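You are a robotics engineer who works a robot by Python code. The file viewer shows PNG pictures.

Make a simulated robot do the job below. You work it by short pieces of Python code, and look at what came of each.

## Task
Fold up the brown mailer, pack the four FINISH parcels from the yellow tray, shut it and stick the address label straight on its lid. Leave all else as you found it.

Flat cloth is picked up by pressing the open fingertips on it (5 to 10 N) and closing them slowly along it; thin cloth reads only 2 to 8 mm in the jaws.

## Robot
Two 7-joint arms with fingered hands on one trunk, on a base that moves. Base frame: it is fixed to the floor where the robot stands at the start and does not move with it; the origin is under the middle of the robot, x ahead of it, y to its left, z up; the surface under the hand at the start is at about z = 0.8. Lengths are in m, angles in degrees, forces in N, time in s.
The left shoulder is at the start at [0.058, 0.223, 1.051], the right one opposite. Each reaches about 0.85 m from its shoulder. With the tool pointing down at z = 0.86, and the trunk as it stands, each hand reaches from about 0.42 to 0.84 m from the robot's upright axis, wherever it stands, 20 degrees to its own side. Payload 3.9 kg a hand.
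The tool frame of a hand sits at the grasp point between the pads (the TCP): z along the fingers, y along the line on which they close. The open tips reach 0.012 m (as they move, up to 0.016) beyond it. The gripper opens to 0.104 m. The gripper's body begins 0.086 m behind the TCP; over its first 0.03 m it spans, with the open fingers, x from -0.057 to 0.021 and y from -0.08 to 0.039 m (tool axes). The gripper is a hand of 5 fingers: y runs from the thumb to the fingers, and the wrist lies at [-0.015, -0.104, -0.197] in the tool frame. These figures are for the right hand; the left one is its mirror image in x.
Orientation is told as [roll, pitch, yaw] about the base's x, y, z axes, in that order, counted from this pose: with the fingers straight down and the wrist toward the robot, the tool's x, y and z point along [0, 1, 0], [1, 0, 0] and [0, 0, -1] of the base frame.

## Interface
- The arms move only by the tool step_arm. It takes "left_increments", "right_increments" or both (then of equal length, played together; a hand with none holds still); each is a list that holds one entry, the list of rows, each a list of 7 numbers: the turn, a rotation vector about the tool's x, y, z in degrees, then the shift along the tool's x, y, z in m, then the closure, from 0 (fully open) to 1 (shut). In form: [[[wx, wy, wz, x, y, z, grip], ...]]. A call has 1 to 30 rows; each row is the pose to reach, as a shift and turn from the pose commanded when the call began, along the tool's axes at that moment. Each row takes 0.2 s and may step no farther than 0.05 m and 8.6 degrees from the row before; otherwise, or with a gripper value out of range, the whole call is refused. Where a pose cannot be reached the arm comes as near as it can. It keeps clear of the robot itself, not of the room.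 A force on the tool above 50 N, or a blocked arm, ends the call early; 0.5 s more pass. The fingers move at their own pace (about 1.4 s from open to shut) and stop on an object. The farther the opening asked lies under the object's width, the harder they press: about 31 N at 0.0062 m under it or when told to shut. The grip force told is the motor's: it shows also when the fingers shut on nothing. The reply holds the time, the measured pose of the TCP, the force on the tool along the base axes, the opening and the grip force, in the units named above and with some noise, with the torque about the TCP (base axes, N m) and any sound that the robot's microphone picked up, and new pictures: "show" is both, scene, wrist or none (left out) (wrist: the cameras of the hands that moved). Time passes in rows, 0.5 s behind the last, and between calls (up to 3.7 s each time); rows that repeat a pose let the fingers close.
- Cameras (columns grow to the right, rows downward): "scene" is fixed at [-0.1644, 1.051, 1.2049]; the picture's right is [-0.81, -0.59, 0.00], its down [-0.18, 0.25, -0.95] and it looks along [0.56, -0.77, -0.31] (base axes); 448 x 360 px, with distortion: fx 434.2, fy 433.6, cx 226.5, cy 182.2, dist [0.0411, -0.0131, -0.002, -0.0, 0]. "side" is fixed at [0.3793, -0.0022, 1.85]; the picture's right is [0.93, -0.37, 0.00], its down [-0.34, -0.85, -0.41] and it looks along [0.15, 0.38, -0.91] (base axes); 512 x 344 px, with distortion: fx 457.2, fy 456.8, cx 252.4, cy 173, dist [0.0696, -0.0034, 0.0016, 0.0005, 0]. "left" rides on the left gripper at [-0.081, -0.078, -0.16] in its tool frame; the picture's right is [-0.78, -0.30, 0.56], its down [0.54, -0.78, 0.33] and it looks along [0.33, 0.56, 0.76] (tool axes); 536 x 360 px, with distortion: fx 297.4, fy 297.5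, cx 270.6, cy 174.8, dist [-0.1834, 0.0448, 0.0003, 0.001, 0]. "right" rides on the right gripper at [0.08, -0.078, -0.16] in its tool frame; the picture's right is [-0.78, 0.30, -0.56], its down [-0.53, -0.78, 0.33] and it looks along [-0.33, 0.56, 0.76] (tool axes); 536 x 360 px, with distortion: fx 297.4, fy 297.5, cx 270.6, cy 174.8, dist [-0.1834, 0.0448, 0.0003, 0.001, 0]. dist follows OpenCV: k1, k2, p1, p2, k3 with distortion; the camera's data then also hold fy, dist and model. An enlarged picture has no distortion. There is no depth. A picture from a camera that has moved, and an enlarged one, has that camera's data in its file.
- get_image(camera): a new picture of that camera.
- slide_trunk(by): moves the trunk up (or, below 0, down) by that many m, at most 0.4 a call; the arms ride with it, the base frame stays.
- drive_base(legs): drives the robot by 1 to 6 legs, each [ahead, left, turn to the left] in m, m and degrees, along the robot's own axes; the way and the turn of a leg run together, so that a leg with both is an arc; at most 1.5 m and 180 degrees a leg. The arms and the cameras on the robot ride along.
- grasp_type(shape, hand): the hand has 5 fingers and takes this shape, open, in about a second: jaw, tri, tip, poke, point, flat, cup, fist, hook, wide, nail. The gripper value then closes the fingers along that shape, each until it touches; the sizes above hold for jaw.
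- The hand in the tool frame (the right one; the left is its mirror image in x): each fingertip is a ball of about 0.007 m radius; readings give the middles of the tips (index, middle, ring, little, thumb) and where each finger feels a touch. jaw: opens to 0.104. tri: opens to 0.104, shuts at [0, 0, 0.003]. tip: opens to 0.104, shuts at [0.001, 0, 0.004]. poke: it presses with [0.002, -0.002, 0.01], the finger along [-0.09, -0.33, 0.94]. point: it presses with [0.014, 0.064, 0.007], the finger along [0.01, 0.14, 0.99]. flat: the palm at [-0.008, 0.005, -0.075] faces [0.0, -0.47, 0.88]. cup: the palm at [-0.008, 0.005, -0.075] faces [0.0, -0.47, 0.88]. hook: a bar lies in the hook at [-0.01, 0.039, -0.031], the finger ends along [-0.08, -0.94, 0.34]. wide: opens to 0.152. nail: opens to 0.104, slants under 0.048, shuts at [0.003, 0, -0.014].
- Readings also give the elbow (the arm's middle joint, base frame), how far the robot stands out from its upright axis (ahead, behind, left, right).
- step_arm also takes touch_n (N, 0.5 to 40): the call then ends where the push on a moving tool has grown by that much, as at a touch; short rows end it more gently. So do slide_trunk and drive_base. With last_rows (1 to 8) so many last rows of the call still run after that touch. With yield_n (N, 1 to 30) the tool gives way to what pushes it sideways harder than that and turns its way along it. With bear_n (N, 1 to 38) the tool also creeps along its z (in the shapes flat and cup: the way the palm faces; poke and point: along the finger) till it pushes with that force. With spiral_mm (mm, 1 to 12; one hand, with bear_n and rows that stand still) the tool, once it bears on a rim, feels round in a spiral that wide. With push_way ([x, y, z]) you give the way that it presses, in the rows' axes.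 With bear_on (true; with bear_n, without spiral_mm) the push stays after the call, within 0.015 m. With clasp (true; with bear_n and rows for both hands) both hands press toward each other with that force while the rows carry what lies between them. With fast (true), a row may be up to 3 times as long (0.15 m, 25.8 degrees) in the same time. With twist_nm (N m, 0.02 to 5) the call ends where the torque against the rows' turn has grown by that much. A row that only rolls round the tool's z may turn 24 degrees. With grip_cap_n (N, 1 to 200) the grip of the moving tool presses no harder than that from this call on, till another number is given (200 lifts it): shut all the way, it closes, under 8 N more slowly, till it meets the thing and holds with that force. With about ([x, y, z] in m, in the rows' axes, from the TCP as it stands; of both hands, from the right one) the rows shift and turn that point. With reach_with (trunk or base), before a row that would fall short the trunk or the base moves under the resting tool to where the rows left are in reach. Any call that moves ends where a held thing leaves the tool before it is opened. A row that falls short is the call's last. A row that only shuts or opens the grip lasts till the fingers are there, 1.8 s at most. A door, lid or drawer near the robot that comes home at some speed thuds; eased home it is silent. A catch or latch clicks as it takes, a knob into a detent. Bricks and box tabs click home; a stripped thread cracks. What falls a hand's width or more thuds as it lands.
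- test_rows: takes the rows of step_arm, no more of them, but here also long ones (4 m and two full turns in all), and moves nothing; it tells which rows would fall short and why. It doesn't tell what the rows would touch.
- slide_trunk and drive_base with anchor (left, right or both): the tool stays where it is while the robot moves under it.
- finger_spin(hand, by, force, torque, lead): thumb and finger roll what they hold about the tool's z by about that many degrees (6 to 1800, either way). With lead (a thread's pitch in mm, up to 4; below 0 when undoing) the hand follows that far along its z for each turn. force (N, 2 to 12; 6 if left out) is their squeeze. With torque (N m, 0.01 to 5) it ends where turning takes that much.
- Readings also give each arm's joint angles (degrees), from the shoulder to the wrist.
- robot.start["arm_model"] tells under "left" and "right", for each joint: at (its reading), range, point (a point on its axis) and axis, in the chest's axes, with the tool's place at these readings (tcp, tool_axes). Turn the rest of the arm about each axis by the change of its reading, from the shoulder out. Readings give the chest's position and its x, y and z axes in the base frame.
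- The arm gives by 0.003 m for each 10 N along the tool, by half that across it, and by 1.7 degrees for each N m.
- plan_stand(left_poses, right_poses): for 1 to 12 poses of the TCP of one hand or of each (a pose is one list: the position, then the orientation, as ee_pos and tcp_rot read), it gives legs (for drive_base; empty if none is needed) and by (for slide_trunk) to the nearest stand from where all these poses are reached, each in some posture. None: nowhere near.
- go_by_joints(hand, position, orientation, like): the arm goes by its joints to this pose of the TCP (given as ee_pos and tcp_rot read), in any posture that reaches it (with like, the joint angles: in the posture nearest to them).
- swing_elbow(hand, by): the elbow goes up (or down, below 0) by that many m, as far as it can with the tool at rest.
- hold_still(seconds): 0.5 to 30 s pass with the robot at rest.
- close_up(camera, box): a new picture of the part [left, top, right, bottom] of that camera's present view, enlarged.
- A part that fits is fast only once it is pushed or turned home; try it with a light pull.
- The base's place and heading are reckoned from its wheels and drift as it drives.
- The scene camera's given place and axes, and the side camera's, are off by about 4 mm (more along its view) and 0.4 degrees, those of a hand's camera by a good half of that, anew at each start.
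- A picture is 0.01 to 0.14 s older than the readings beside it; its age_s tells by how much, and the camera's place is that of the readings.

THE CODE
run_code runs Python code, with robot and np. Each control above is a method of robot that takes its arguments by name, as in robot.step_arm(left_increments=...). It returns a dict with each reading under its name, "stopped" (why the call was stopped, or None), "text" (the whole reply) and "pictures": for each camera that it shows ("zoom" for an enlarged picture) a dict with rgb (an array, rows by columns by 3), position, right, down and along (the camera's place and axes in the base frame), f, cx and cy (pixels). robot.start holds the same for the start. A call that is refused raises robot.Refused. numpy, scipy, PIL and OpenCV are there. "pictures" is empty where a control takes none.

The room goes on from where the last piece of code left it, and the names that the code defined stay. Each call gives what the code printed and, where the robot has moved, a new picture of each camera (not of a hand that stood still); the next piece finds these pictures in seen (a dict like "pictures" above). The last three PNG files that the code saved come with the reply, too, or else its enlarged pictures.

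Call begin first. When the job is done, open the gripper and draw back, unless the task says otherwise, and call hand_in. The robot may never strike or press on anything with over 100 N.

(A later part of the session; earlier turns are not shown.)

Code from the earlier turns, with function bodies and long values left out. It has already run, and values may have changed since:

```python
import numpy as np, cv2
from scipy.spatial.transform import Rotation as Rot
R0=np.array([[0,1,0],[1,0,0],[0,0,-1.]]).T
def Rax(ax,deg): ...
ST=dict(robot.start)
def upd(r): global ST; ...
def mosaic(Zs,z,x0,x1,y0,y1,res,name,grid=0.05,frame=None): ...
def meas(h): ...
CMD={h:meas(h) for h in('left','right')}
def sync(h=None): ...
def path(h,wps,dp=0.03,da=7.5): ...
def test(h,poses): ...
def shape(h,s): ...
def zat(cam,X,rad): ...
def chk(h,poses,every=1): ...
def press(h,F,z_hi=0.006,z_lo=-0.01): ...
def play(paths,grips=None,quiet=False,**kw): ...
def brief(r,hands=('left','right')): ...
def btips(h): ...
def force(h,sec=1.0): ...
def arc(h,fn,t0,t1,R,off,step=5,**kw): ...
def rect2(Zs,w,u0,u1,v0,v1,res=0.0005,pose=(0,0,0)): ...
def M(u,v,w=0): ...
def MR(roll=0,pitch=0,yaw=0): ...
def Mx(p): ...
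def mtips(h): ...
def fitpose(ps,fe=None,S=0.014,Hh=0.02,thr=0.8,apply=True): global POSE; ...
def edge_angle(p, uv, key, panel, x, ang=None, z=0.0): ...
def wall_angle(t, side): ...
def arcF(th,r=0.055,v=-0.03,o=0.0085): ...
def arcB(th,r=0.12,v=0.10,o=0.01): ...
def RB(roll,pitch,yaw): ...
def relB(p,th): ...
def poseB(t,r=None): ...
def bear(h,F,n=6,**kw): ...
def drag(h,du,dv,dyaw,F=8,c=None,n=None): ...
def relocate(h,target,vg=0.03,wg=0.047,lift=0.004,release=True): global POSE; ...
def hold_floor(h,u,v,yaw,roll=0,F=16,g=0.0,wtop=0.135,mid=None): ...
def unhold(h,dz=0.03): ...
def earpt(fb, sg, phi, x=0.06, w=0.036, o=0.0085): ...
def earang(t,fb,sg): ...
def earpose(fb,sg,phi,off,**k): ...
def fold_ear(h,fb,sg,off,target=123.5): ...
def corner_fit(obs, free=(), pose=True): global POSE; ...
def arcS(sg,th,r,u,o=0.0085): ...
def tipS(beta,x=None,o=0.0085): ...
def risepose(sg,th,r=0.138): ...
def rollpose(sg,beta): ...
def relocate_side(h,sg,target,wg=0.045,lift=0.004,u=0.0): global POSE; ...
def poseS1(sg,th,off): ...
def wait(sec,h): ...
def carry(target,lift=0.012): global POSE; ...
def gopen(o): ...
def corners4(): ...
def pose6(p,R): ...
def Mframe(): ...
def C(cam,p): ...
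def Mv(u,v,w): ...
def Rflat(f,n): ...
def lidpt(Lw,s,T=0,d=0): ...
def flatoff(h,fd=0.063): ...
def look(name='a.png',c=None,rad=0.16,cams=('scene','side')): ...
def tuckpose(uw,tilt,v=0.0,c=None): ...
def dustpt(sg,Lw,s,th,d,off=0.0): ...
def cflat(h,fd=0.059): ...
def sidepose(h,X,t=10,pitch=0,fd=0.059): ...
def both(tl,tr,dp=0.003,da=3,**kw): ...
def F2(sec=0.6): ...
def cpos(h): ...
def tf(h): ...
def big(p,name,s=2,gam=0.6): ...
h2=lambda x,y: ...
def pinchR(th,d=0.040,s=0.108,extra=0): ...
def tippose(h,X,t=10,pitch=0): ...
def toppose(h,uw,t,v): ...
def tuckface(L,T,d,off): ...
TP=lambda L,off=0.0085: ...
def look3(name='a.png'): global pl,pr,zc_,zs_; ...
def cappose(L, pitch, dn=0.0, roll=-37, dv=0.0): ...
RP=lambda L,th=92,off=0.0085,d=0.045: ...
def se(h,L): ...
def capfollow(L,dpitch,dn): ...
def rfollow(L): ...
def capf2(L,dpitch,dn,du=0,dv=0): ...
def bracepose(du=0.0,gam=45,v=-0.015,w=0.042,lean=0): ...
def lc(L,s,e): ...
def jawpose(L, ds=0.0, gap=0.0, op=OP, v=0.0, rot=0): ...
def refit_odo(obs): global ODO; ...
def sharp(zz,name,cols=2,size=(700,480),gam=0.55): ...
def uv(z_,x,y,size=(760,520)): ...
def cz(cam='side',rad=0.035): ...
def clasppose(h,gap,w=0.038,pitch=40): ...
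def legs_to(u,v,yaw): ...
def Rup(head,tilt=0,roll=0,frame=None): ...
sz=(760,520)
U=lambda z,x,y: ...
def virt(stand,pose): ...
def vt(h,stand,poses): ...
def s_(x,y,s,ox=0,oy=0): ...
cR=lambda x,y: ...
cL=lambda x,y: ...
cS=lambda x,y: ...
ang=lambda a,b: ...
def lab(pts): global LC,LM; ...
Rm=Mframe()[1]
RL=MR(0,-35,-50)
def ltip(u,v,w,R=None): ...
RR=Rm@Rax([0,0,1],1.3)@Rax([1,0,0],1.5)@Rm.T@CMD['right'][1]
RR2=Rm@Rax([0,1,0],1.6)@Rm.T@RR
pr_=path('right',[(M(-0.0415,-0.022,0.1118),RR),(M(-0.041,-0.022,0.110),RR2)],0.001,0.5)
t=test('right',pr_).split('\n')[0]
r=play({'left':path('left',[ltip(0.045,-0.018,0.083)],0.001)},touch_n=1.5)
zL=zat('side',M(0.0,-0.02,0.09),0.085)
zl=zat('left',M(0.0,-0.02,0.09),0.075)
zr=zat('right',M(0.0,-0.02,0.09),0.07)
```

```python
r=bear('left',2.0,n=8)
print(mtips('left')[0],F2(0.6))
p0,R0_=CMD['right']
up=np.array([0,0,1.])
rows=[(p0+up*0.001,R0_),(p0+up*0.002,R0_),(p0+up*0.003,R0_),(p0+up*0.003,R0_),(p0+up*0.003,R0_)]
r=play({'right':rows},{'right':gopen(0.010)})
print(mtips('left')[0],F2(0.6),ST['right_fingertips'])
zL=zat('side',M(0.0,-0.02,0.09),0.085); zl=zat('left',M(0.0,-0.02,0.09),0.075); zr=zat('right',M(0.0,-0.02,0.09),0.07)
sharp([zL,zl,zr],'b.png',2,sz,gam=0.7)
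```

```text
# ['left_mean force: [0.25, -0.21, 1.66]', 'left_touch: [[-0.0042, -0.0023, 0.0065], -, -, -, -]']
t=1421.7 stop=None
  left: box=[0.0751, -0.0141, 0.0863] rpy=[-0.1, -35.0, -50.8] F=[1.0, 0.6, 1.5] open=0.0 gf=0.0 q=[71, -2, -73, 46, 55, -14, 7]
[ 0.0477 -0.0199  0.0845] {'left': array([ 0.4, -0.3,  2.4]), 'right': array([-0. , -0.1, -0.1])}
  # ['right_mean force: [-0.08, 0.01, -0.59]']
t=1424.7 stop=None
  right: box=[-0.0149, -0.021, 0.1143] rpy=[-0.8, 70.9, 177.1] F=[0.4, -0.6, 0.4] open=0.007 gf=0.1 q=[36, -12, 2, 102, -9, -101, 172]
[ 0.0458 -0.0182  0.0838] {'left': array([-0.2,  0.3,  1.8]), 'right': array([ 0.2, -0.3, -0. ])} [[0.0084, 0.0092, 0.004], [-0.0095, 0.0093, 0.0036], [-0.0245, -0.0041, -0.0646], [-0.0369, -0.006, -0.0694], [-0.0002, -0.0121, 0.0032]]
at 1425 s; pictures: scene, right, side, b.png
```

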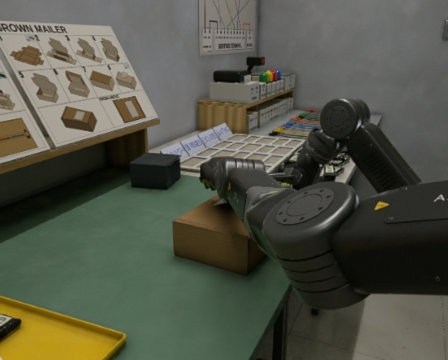

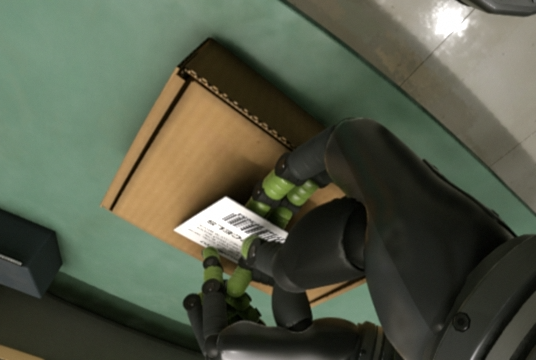

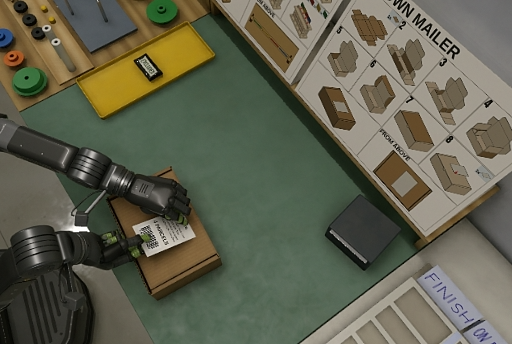

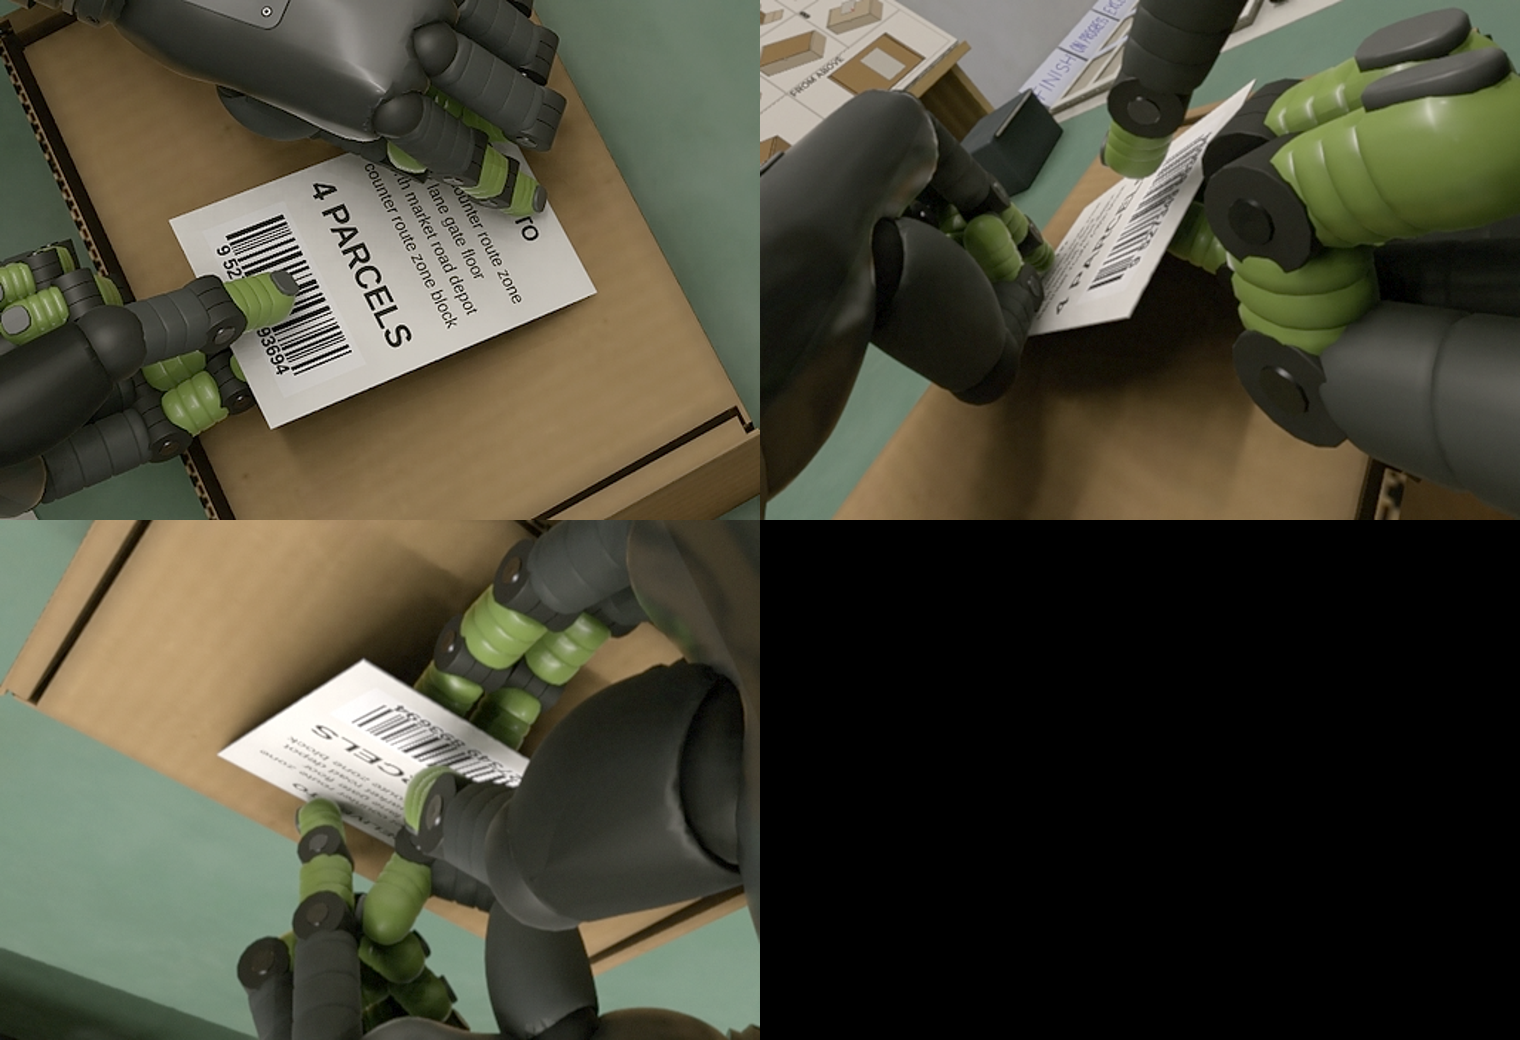

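```python
p0,R0_=CMD['right']
rows=path('right',[(p0+Mv(-0.012,0,-0.002),R0_),(p0+Mv(-0.036,0,-0.005),R0_)],0.003)
t=test('right',rows).split('\n')[0]; print(t)
if t.startswith('every'):
    r=play({'right':rows+[rows[-1]]*3})
    print(mtips('left')[0],F2(1.0))
zL=zat('side',M(0.0,-0.02,0.09),0.085); zl=zat('left',M(0.0,-0.02,0.09),0.075); zr=zat('right',M(0.0,-0.02,0.09),0.07)
sharp([zL,zl,zr],'b.png',2,sz,gam=0.7)
```

```text
every row is in reach
  # ['right_mean force: [-0.05, 0.11, 0.05]']
t=1429.2 stop=None
  right: box=[-0.0502, -0.0191, 0.1098] rpy=[-0.8, 70.9, 177.1] F=[-1.2, -0.2, 0.3] open=0.0105 gf=0.0 q=[31, -12, 0, 111, -9, -104, 172]
[ 0.0471 -0.02    0.0818] {'left': array([ 0.7, -0.1,  1.5]), 'right': array([-0.1,  0.1, -0. ])}
at 1430 s; pictures: scene, right, left, side, b.png
```

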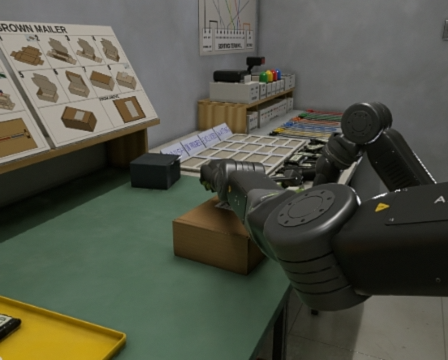

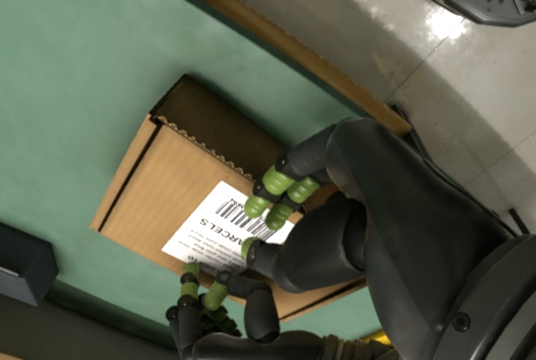

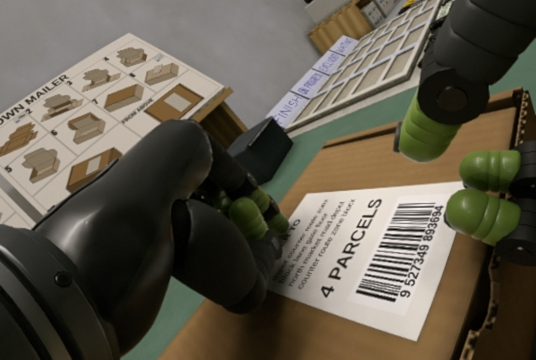

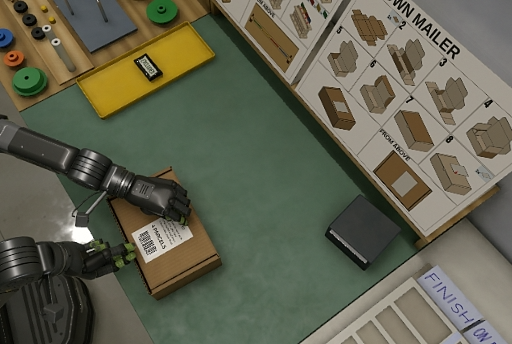

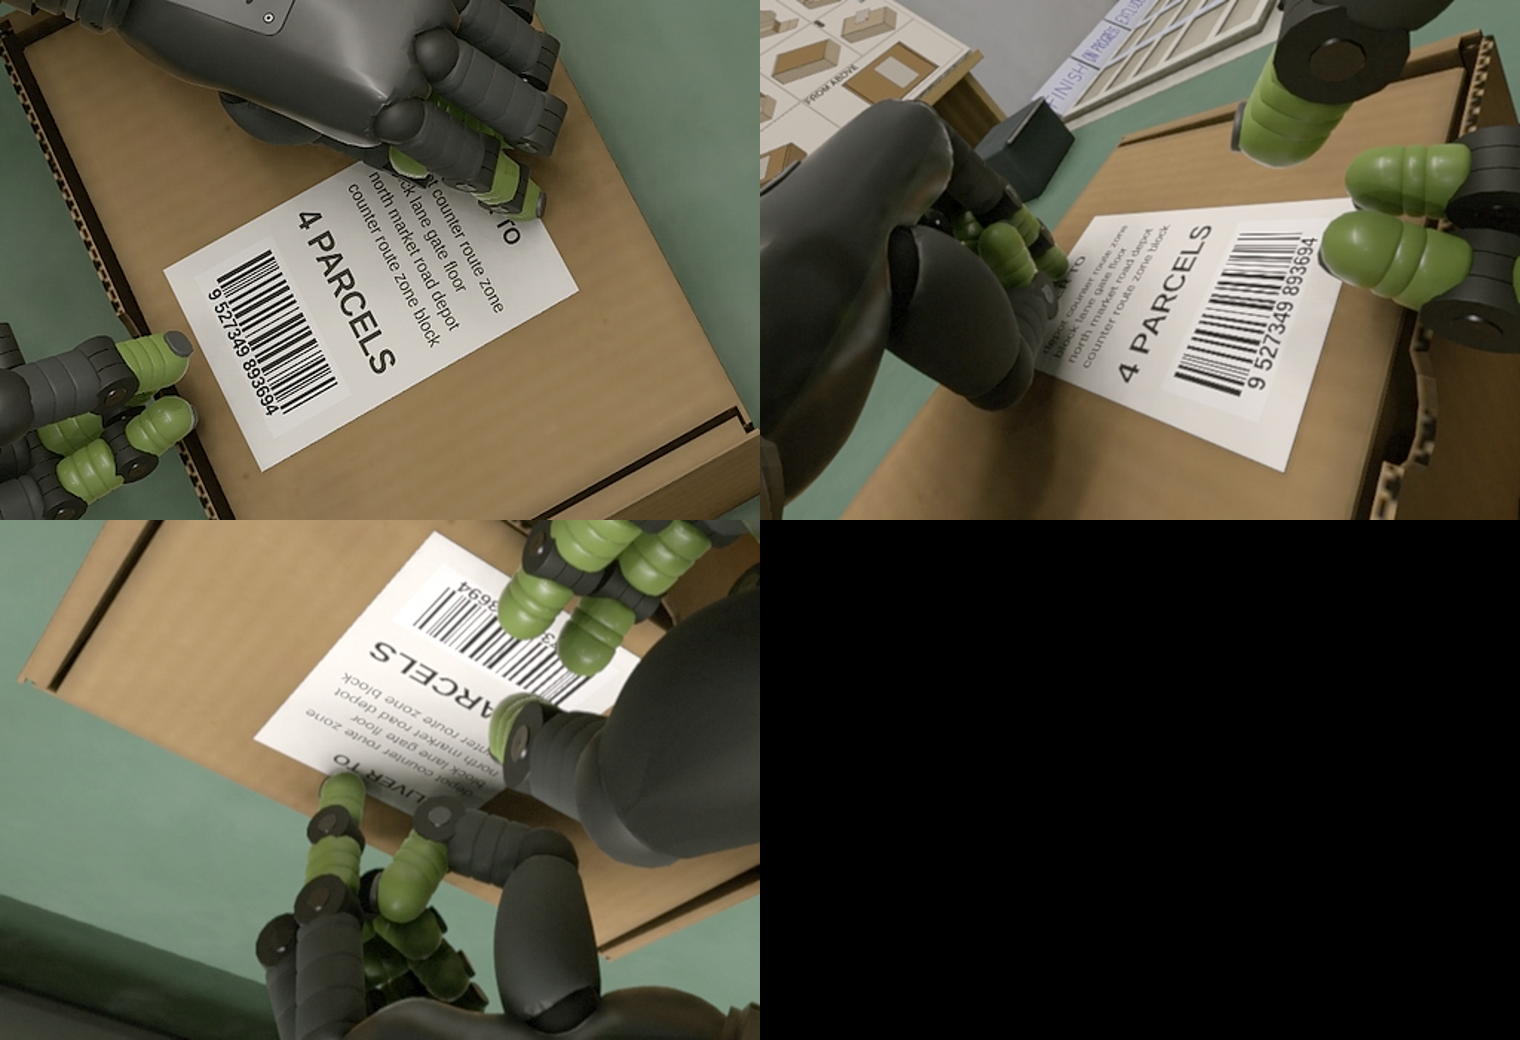

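```python
sync()
play({'left':path('left',[ltip(0.047,-0.02,0.10),ltip(0.04,0.08,0.16)],0.008)},quiet=True)
p0,R0_=CMD['right']
rows=path('right',[(p0+Mv(-0.005,0,0.03),R0_),(M(-0.06,-0.16,0.19),R0_)],0.015)
t=test('right',rows).split('\n')[0]; print(t)
if t.startswith('every'): play({'right':rows})
zA=zat('side',M(0,0,0.08),0.17)
mosaic([zA],0.074,-0.1,0.1,-0.145,0.145,0.00025,'a.png',grid=0.02,frame=Mframe())
```

```text
every row is in reach
t=1437.5 stop=None
  right: box=[-0.0355, -0.1557, 0.1887] rpy=[-0.8, 71.0, 177.1] F=[-0.6, -0.3, 0.6] open=0.0105 gf=0.2 q=[47, 5, 11, 103, 7, -113, 167]
at 1437 s; pictures: scene, right, left, side, a.png
```

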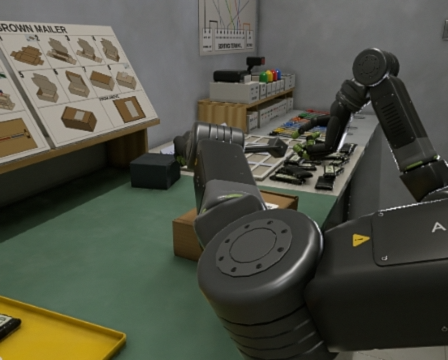

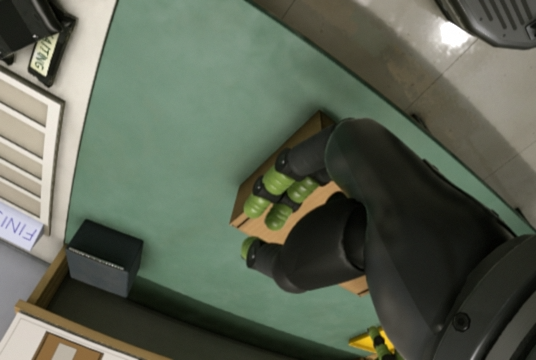

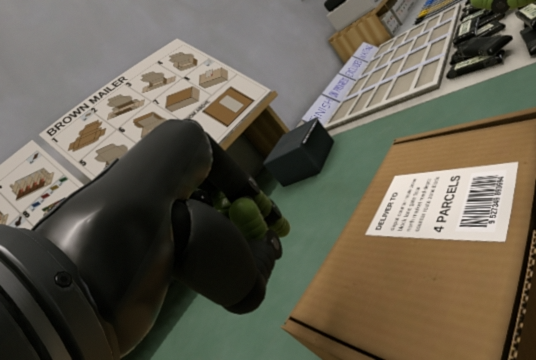

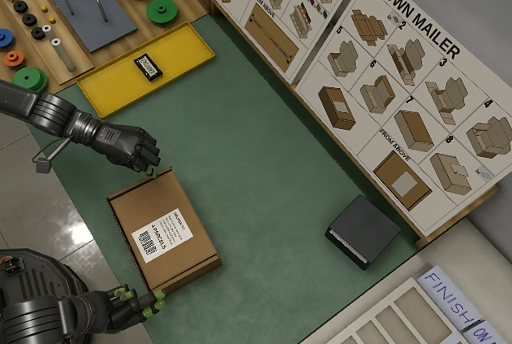

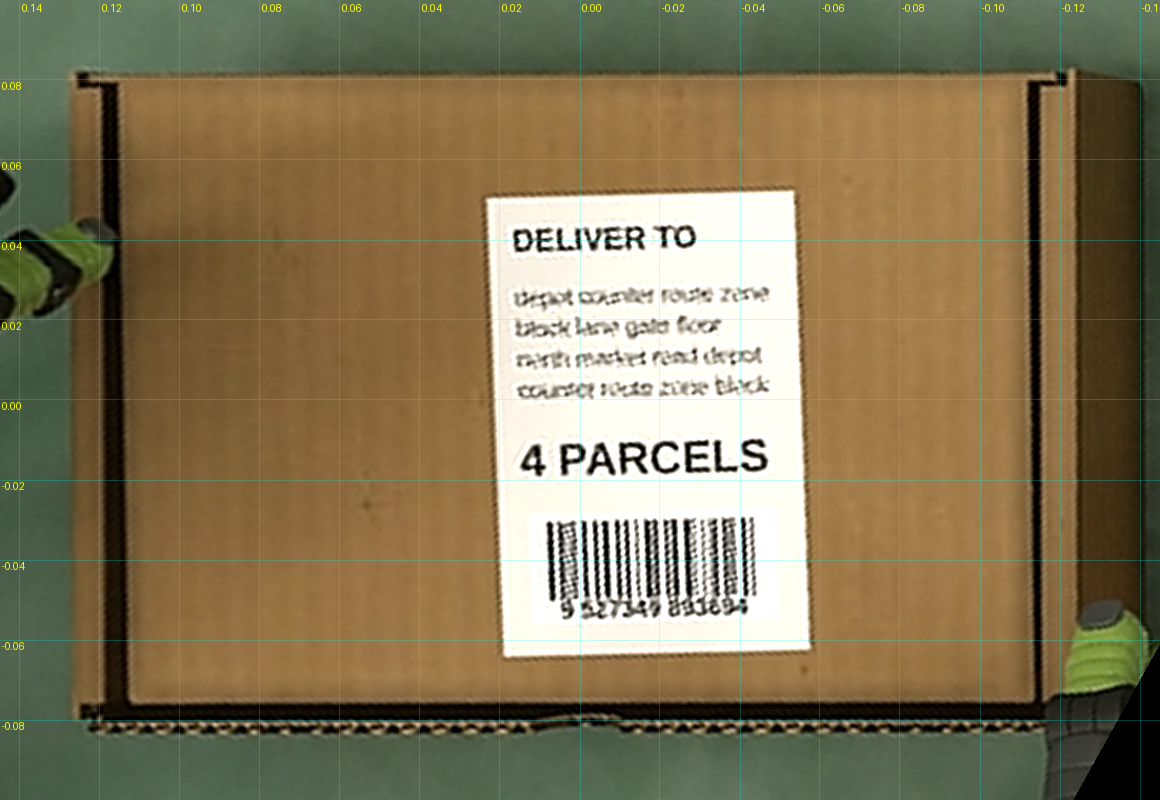

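```python
def press(u,v,F=6,n=10,wlid=None):
    w=0.0745+0.02*u
    rows=path('left',[ltip(u,v,w+0.022),ltip(u,v,w+0.011)],0.01)
    t=test('left',rows+[ltip(u,v,w+0.002)]).split('\n')[0]
    if not t.startswith('every'): print(t); return
    play({'left':rows},quiet=True)
    r=play({'left':[CMD['left']]*n},bear_n=F,push_way=[float(x) for x in CMD['left'][1].T@np.array([0,0,-1.])],quiet=True)
    f=F2(1.0)['left']; print((u,v),mtips('left')[0],f,r.get('heard'))
    p,R=meas('left'); play({'left':path('left',[(p+[0,0,0.018],RL)],0.006)},quiet=True)
play({'left':path('left',[ltip(-0.006,-0.018,0.12)],0.015)},quiet=True)
press(-0.006,-0.018)
```

```text
(-0.006, -0.018) [-0.0057 -0.0175  0.0788] [-0.9  1.6  6. ] None
at 1446 s; pictures: scene, left, side
```

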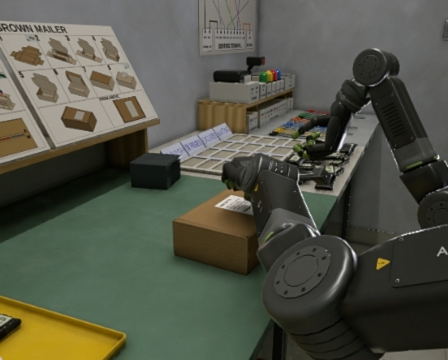

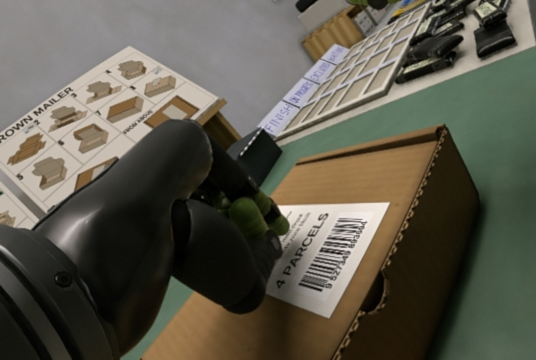

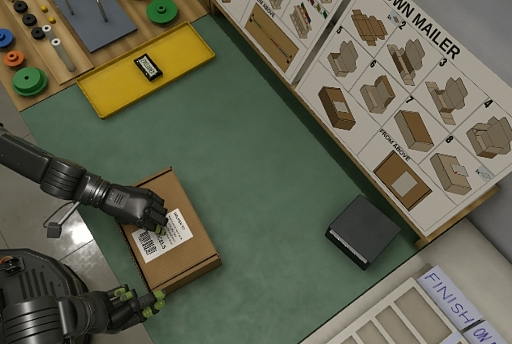

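```python
for u,v in [(0.038,0.010),(0.040,-0.041),(-0.005,-0.043),(-0.050,-0.044),(-0.051,0.007),(-0.007,0.009),(0.022,-0.017),(-0.034,-0.019)]:
    press(u,v,6,10)
play({'left':path('left',[ltip(0.0,-0.0,0.12),ltip(0.04,0.10,0.17)],0.015)},quiet=True)
zA=zat('side',M(0,0,0.08),0.17)
mosaic([zA],0.074,-0.1,0.1,-0.145,0.145,0.00025,'a.png',grid=0.02,frame=Mframe())
```

```text
(0.038, 0.01) [0.0406 0.0095 0.0794] [-0.5 -0.1  6.4] None
(0.04, -0.041) [ 0.04   -0.0425  0.0796] [-0.5  1.3  6.1] None
(-0.005, -0.043) [-0.0067 -0.0412  0.0785] [0.4 0.6 5.8] None
(-0.05, -0.044) [-0.0491 -0.0455  0.076 ] [0.1 0.2 6.3] None
(-0.051, 0.007) [-0.0492  0.0047  0.0785] [-1.4  1.6  5.9] None
(-0.007, 0.009) [-0.007   0.0089  0.0776] [ 0.7 -0.1  6.5] None
(0.022, -0.017) [ 0.0226 -0.0173  0.0806] [ 0.9 -0.5  5.7] None
(-0.034, -0.019) [-0.0335 -0.0212  0.0796] [-1.3  1.9  6. ] None
at 1501 s; pictures: scene, left, side, a.png
```

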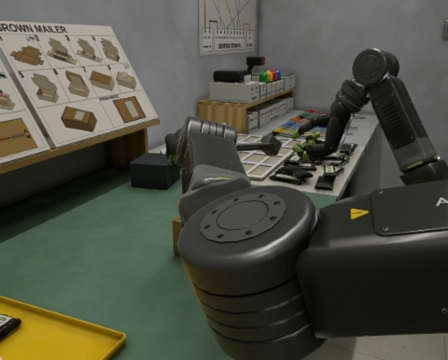

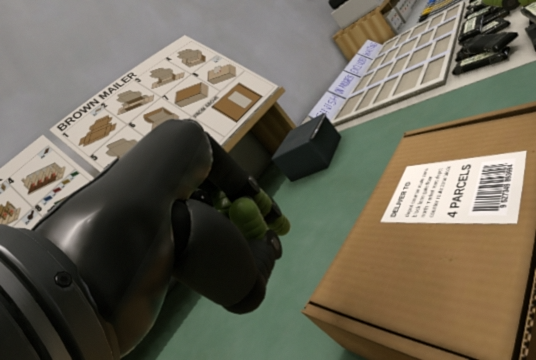

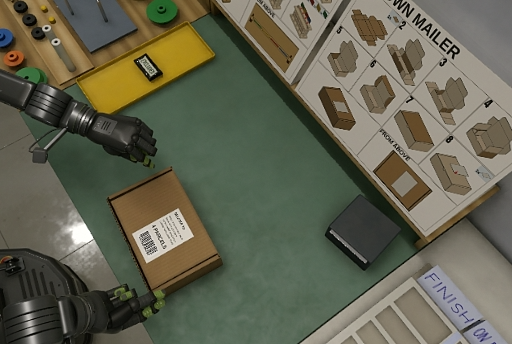

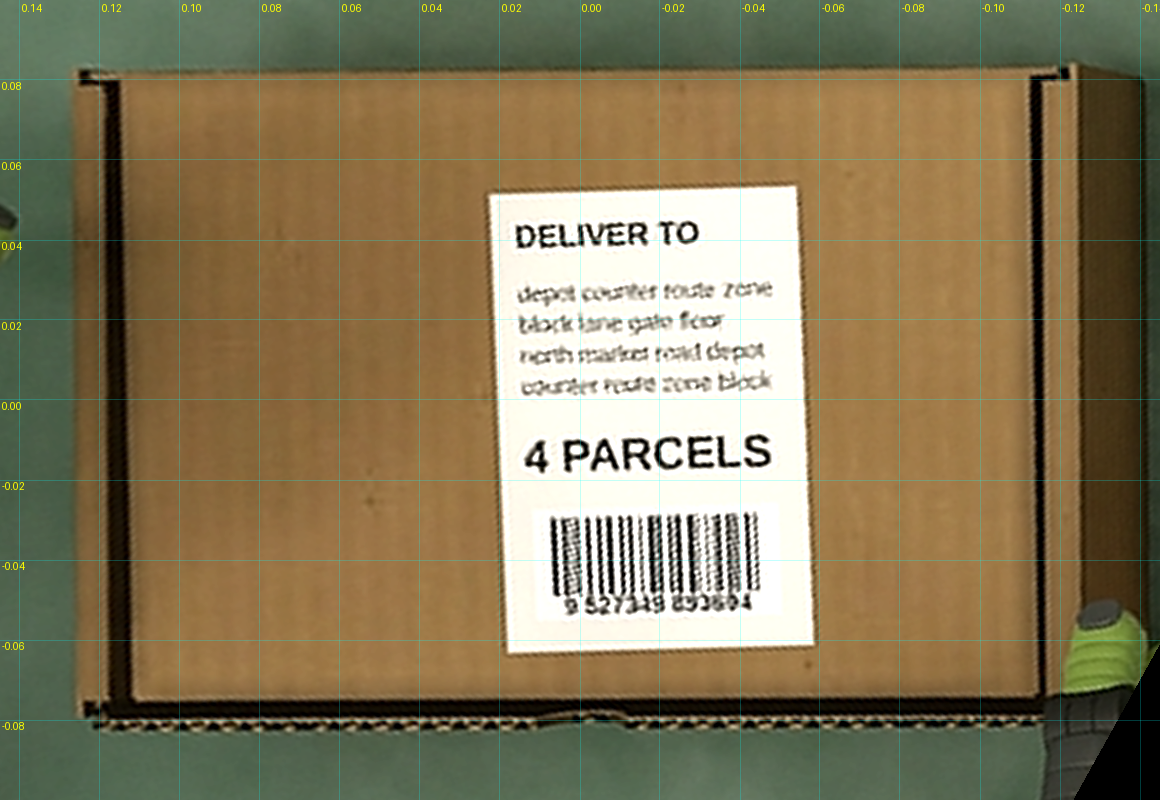

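```python
sync()
p0,R0_=CMD['right']
RRd=MR(0,-35,10)
wps=[(M(-0.0,-0.2,0.23),R0_@Rax([0,0,1],-40)),(M(0.0,-0.2,0.25),R0_@Rax([0,0,1],-90)),(M(0.0,-0.2,0.25),Rm@Rax([0,1,0],15)@Rm.T@R0_@Rax([0,0,1],-140)),(M(0.0,-0.17,0.22),RRd)]
rows=path('right',wps,0.03,8); print(len(rows))
print(test('right',rows[:30]))
print((Rm.T@R0_@Rax([0,0,1],-180)).round(2)); print((Rm.T@RRd).round(2))
```

```text
26
right hand would fall short: row 25, 26 (row 25: joint 3, 7 at its end (1 is at the shoulder); short by 0.002 m and 99.0 degrees; another posture of the arm reaches the last pose; with reach_with the robot looks for a place from which the rows are in reach)
right fingertips at the last pose, as now bent (base frame): [[0.34, 0.189, 1.023], [0.346, 0.172, 1.024], [0.302, 0.142, 1.061], [0.301, 0.13, 1.066], [0.322, 0.174, 1.01]]
[[ 0.02  0.32  0.95]
 [ 1.   -0.01 -0.02]
 [ 0.    0.95 -0.32]]
[[-0.17  0.81  0.56]
 [ 0.98  0.14  0.1 ]
 [-0.    0.57 -0.82]]
at 1501 s; pictures: scene, side
```

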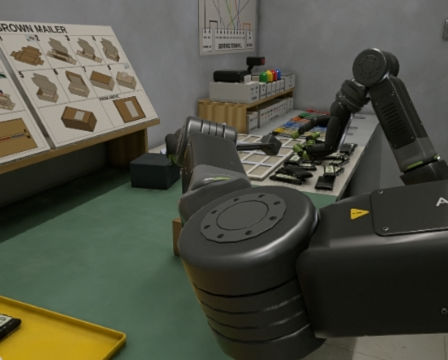

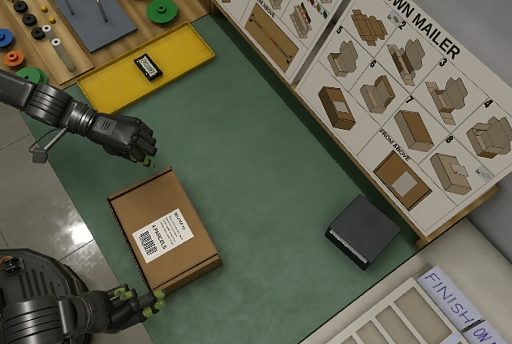

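```python
rows=path('right',wps[:2]+[(M(0.0,-0.2,0.29),R0_@Rax([0,0,1],-90))],0.03,8)
t=test('right',rows).split('\n')[0]; print(t)
if t.startswith('every'):
    play({'right':rows},grip_cap_n=200)
    def R2rpy(R): return Rot.from_matrix(R@R0.T).as_euler('xyz',degrees=True)
    try:
        r=upd(robot.go_by_joints(hand='right',position=[float(x) for x in M(-0.02,-0.17,0.25)],orientation=[float(x) for x in R2rpy(RRd)],like=[50,15,10,95,0,-55,0])); sync('right')
        print(r['stopped'],Mx(meas('right')[0]).round(3),ST['right_joint angles'])
    except robot.Refused as e: print('refused',e)
```

```text
every row is in reach
t=1504.4 stop=None
  right: box=[0.0252, -0.1997, 0.2894] rpy=[71.2, 0.2, -92.4] F=[0.6, 0.2, 0.3] open=0.0105 gf=0.0 q=[52, 32, -26, 100, -11, -83, 127]
None [-0.019 -0.171  0.25 ] [65.7, 61.0, -48.8, 94.9, 60.3, -36.6, 17.5]
at 1508 s; pictures: scene, right, side
```

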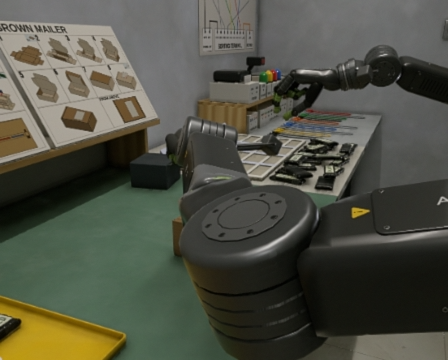

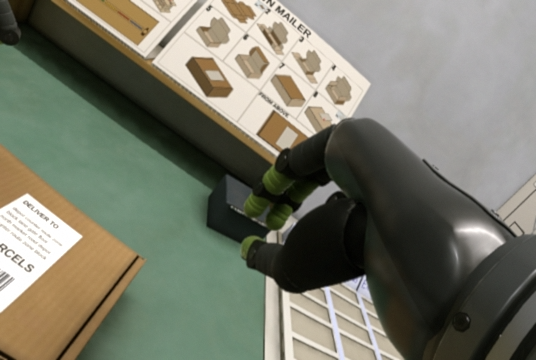

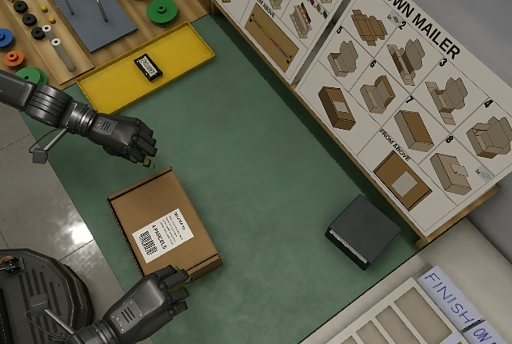

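```python
shape('right','poke'); sync()
RRp=MR(0,-30,35)
def rtip(u,v,w): return (M(u,v,w)-RRp@np.array(ST['right_fingertips'][0]),RRp)
rows=path('right',[rtip(-0.03,-0.09,0.14),rtip(-0.03,-0.09,0.086)],0.015,5)
t=test('right',rows+[rtip(-0.03,-0.09,0.074)]).split('\n')[0]; print(t)
if t.startswith('every'):
    play({'right':rows},quiet=True)
    bear('right',7,n=10); print(mtips('right')[0],F2())
    RL=MR(0,-35,-55)
    rows=path('left',[ltip(0.0,0.0,0.12),ltip(0.0,0.0,0.085)],0.012)
    t=test('left',rows+[ltip(0.0,0.0,0.077),ltip(0.015,0.0,0.077)]).split('\n')[0]; print(t)
```

```text
every row is in reach
  # ['right_mean force: [-0.82, -0.48, 4.61]', 'right_touch: [[0.0024, 0.0005, 0.0084], -, -, -, -]']
t=1514.9 stop=None
  right: box=[-0.0078, -0.0903, 0.0791] rpy=[-0.1, -30.7, 33.9] F=[1.0, 0.1, 6.2] open=0.0001 gf=0.0 q=[51, 52, -49, 83, 104, -30, -43]
[-0.0325 -0.0892  0.0761] {'left': array([-0.1, -0.4, -0. ]), 'right': array([1.4, 0.1, 6. ])}
every row is in reach
at 1515 s; pictures: scene, right, side
```

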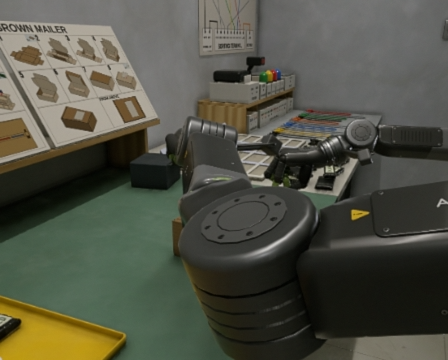

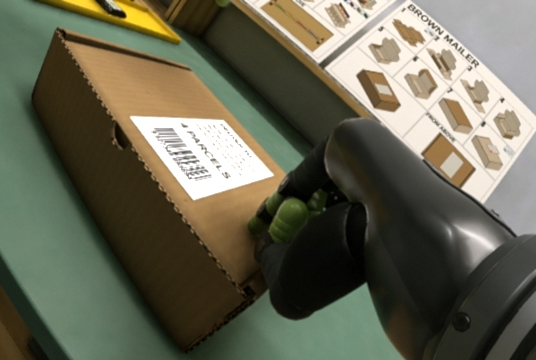

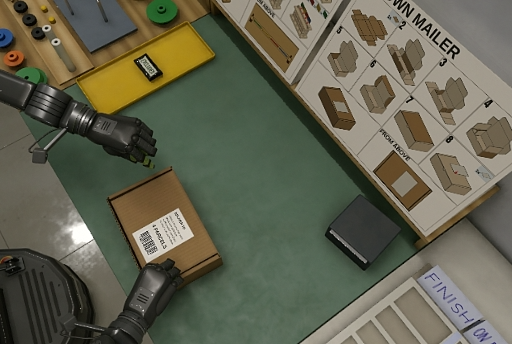

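```python
rows=path('left',[ltip(0.0,-0.012,0.12),ltip(0.0,-0.012,0.084)],0.012)
play({'left':rows},quiet=True)
pw=[float(x) for x in CMD['left'][1].T@np.array([0,0,-1.])]
play({'left':[CMD['left']]*10},bear_n=2,push_way=pw,quiet=True)
print(mtips('left')[0],F2())
z0=zat('right',M(-0.006,-0.018,0.074),0.075)
p,R=meas('left')
r=play({'left':path('left',[(p+Mv(0.015,0,0),None)],0.001)},bear_n=2,push_way=pw)
print(mtips('left')[0],F2())
z1=zat('right',M(-0.006,-0.018,0.074),0.075)
p,R=meas('left'); play({'left':path('left',[(p+[0,0,0.02],RL),ltip(0.03,0.10,0.17)],0.008)},quiet=True)
sharp([z0,z1],'a.png',2,sz,gam=0.9)
```

```text
[-0.0006 -0.011   0.0787] {'left': array([-0.1, -0.3,  2.4]), 'right': array([0.2, 0.7, 7.1])}
  # ['left_touch: [[-0.006, -0.0088, 0.006], -, -, -, -]']
t=1525.1 stop=None
  left: box=[0.0417, -0.0062, 0.0861] rpy=[-0.2, -35.2, -55.9] F=[-0.1, -0.7, 2.9] open=0.0 gf=0.0 q=[73, 5, -82, 57, 56, -12, 13]
[ 0.005  -0.0032  0.0819] {'left': array([-1. , -0.4,  3. ]), 'right': array([-2. , -0.5,  6.2])}
at 1531 s; pictures: scene, left, side, a.png
```

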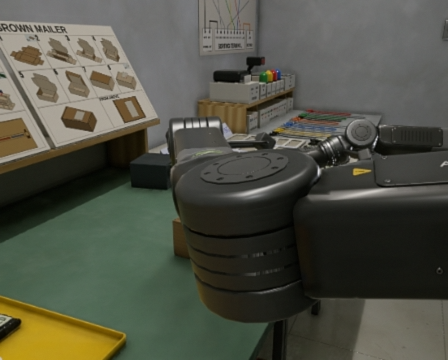

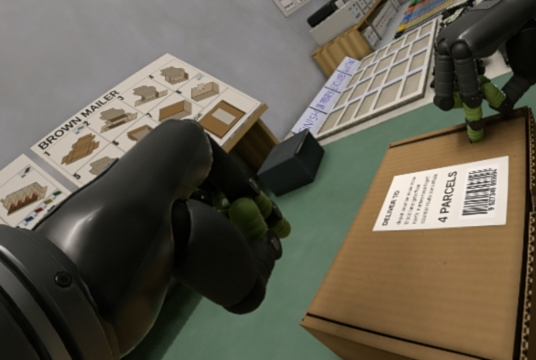

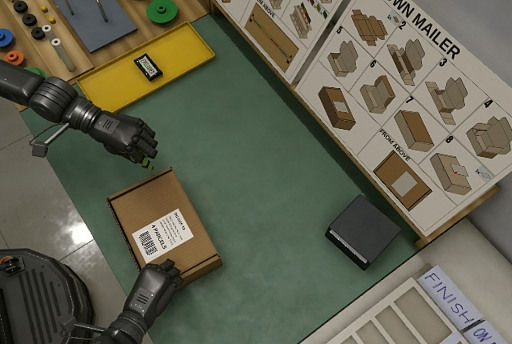

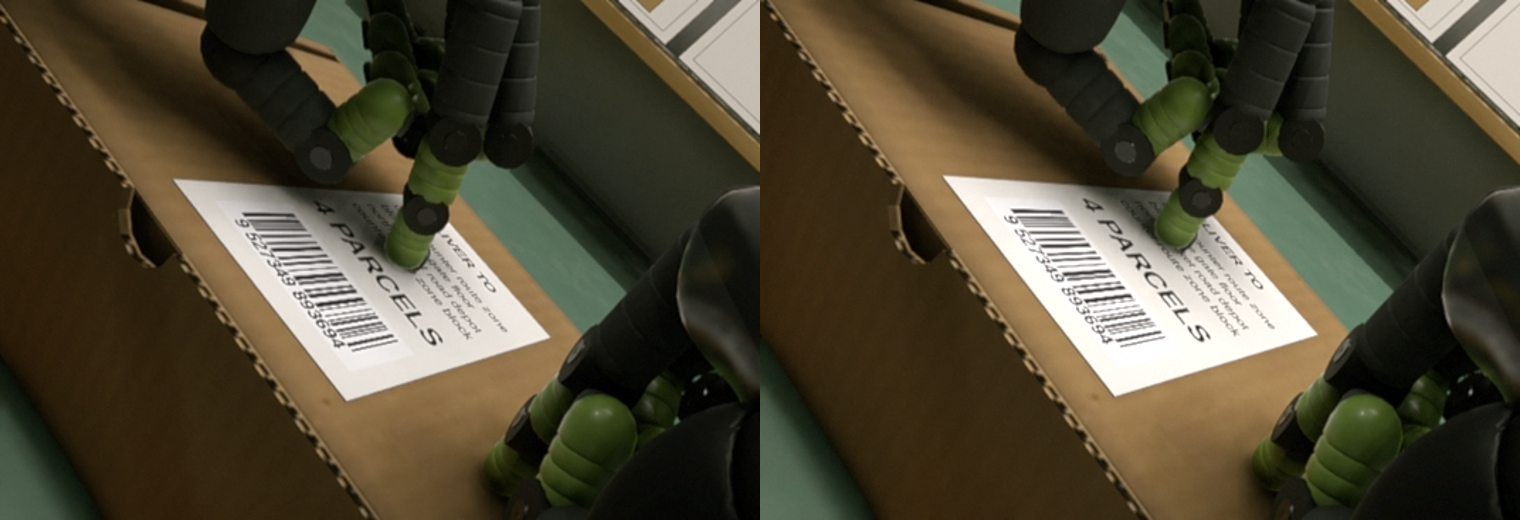

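```python
play({'left':path('left',[ltip(-0.006,-0.018,0.12)],0.015)},quiet=True)
press(-0.006,-0.018,10,14)
play({'left':path('left',[ltip(-0.02,-0.018,0.095),ltip(-0.02,-0.018,0.084)],0.006)},quiet=True)
pw=[float(x) for x in CMD['left'][1].T@np.array([0,0,-1.])]
play({'left':[CMD['left']]*10},bear_n=3,push_way=pw,quiet=True)
print(mtips('left')[0],F2())
z0=zat('right',M(-0.006,-0.018,0.074),0.075)
for k in range(3):
    p,R=meas('left')
    r=play({'left':path('left',[(p+Mv(0.009,-0.002,0),None)],0.001)},bear_n=3,push_way=pw,quiet=True)
    print(mtips('left')[0],F2(0.5))
z1=zat('right',M(-0.006,-0.018,0.074),0.075)
p,R=meas('left'); play({'left':path('left',[(p+[0,0,0.02],RL),ltip(0.03,0.10,0.17)],0.008)},quiet=True)
sharp([z0,z1],'a.png',2,sz,gam=0.9)
```

```text
(-0.006, -0.018) [-0.0021 -0.0165  0.0803] [-2.7  2.9  8.9] None
  !off left 0.0086 0.7
  !off left 0.0063 0.8
[-0.0167 -0.0214  0.0792] {'left': array([0.6, 0.2, 3.3]), 'right': array([-1.1, -0.7,  7.4])}
[-0.0078 -0.0242  0.0796] {'left': array([-1.4,  0.7,  2.7]), 'right': array([-1. , -0.3,  7.5])}
[ 0.0005 -0.0272  0.0789] {'left': array([-0.7,  0.8,  1.9]), 'right': array([-1.6, -0.1,  6.9])}
[ 0.0119 -0.0315  0.0785] {'left': array([-0.9,  0.6,  3.2]), 'right': array([-0.3, -0.4,  6.9])}
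at 1559 s; pictures: scene, left, side, a.png
```

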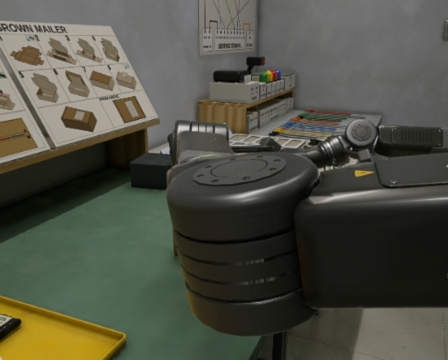

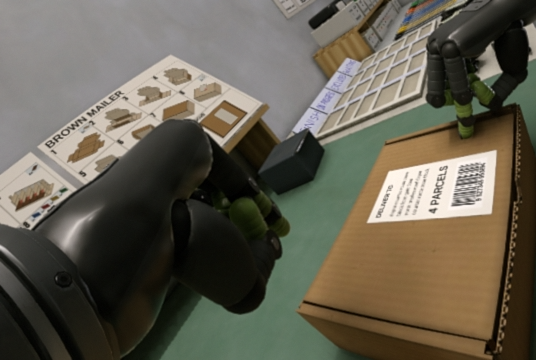

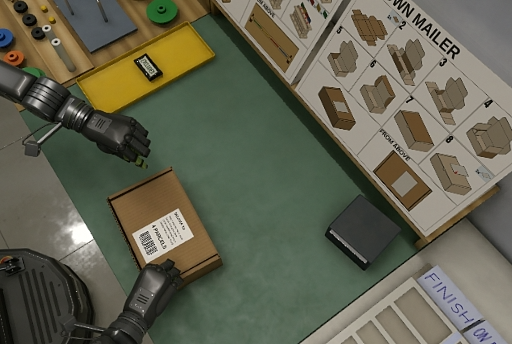

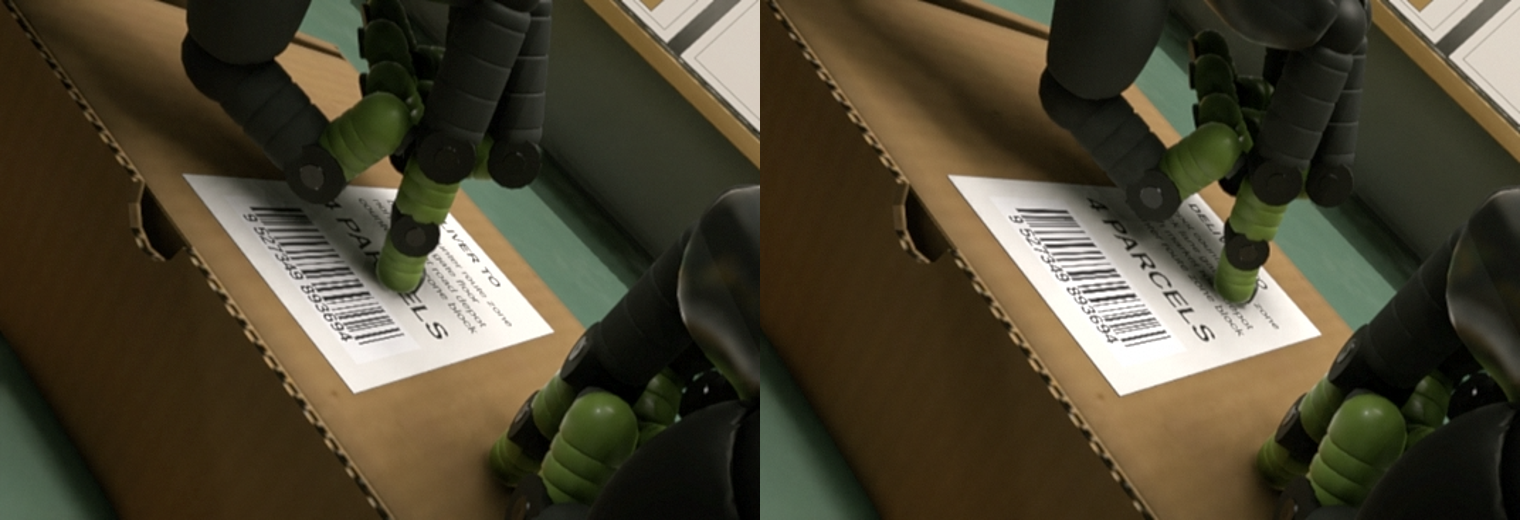

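```python
sync()
p,R=meas('right')
rows=path('right',[(p+[0,0,0.025],R),(M(-0.03,-0.19,0.17),R)],0.008)
t=test('right',rows).split('\n')[0]; print(t)
if t.startswith('every'): play({'right':rows},quiet=True)
rows=path('left',[ltip(-0.03,0.21,0.18,MR(0,-35,-40))],0.015)
t=test('left',rows).split('\n')[0]; print(t)
if t.startswith('every'): play({'left':rows},quiet=True)
robot.hold_still(seconds=4)
zA=zat('side',M(0,0,0.08),0.17)
mosaic([zA],0.074,-0.1,0.1,-0.145,0.145,0.00025,'a.png',grid=0.02,frame=Mframe())
zl=zat('left',M(0,0,0.05),0.12); zr=zat('right',M(0,0,0.05),0.12)
sharp([zl,zr],'b.png',2,sz,gam=0.6)
```

```text
every row is in reach
  !off right 0.0078 0.4
every row is in reach
at 1570 s; pictures: scene, right, left, side, a.png, b.png
```

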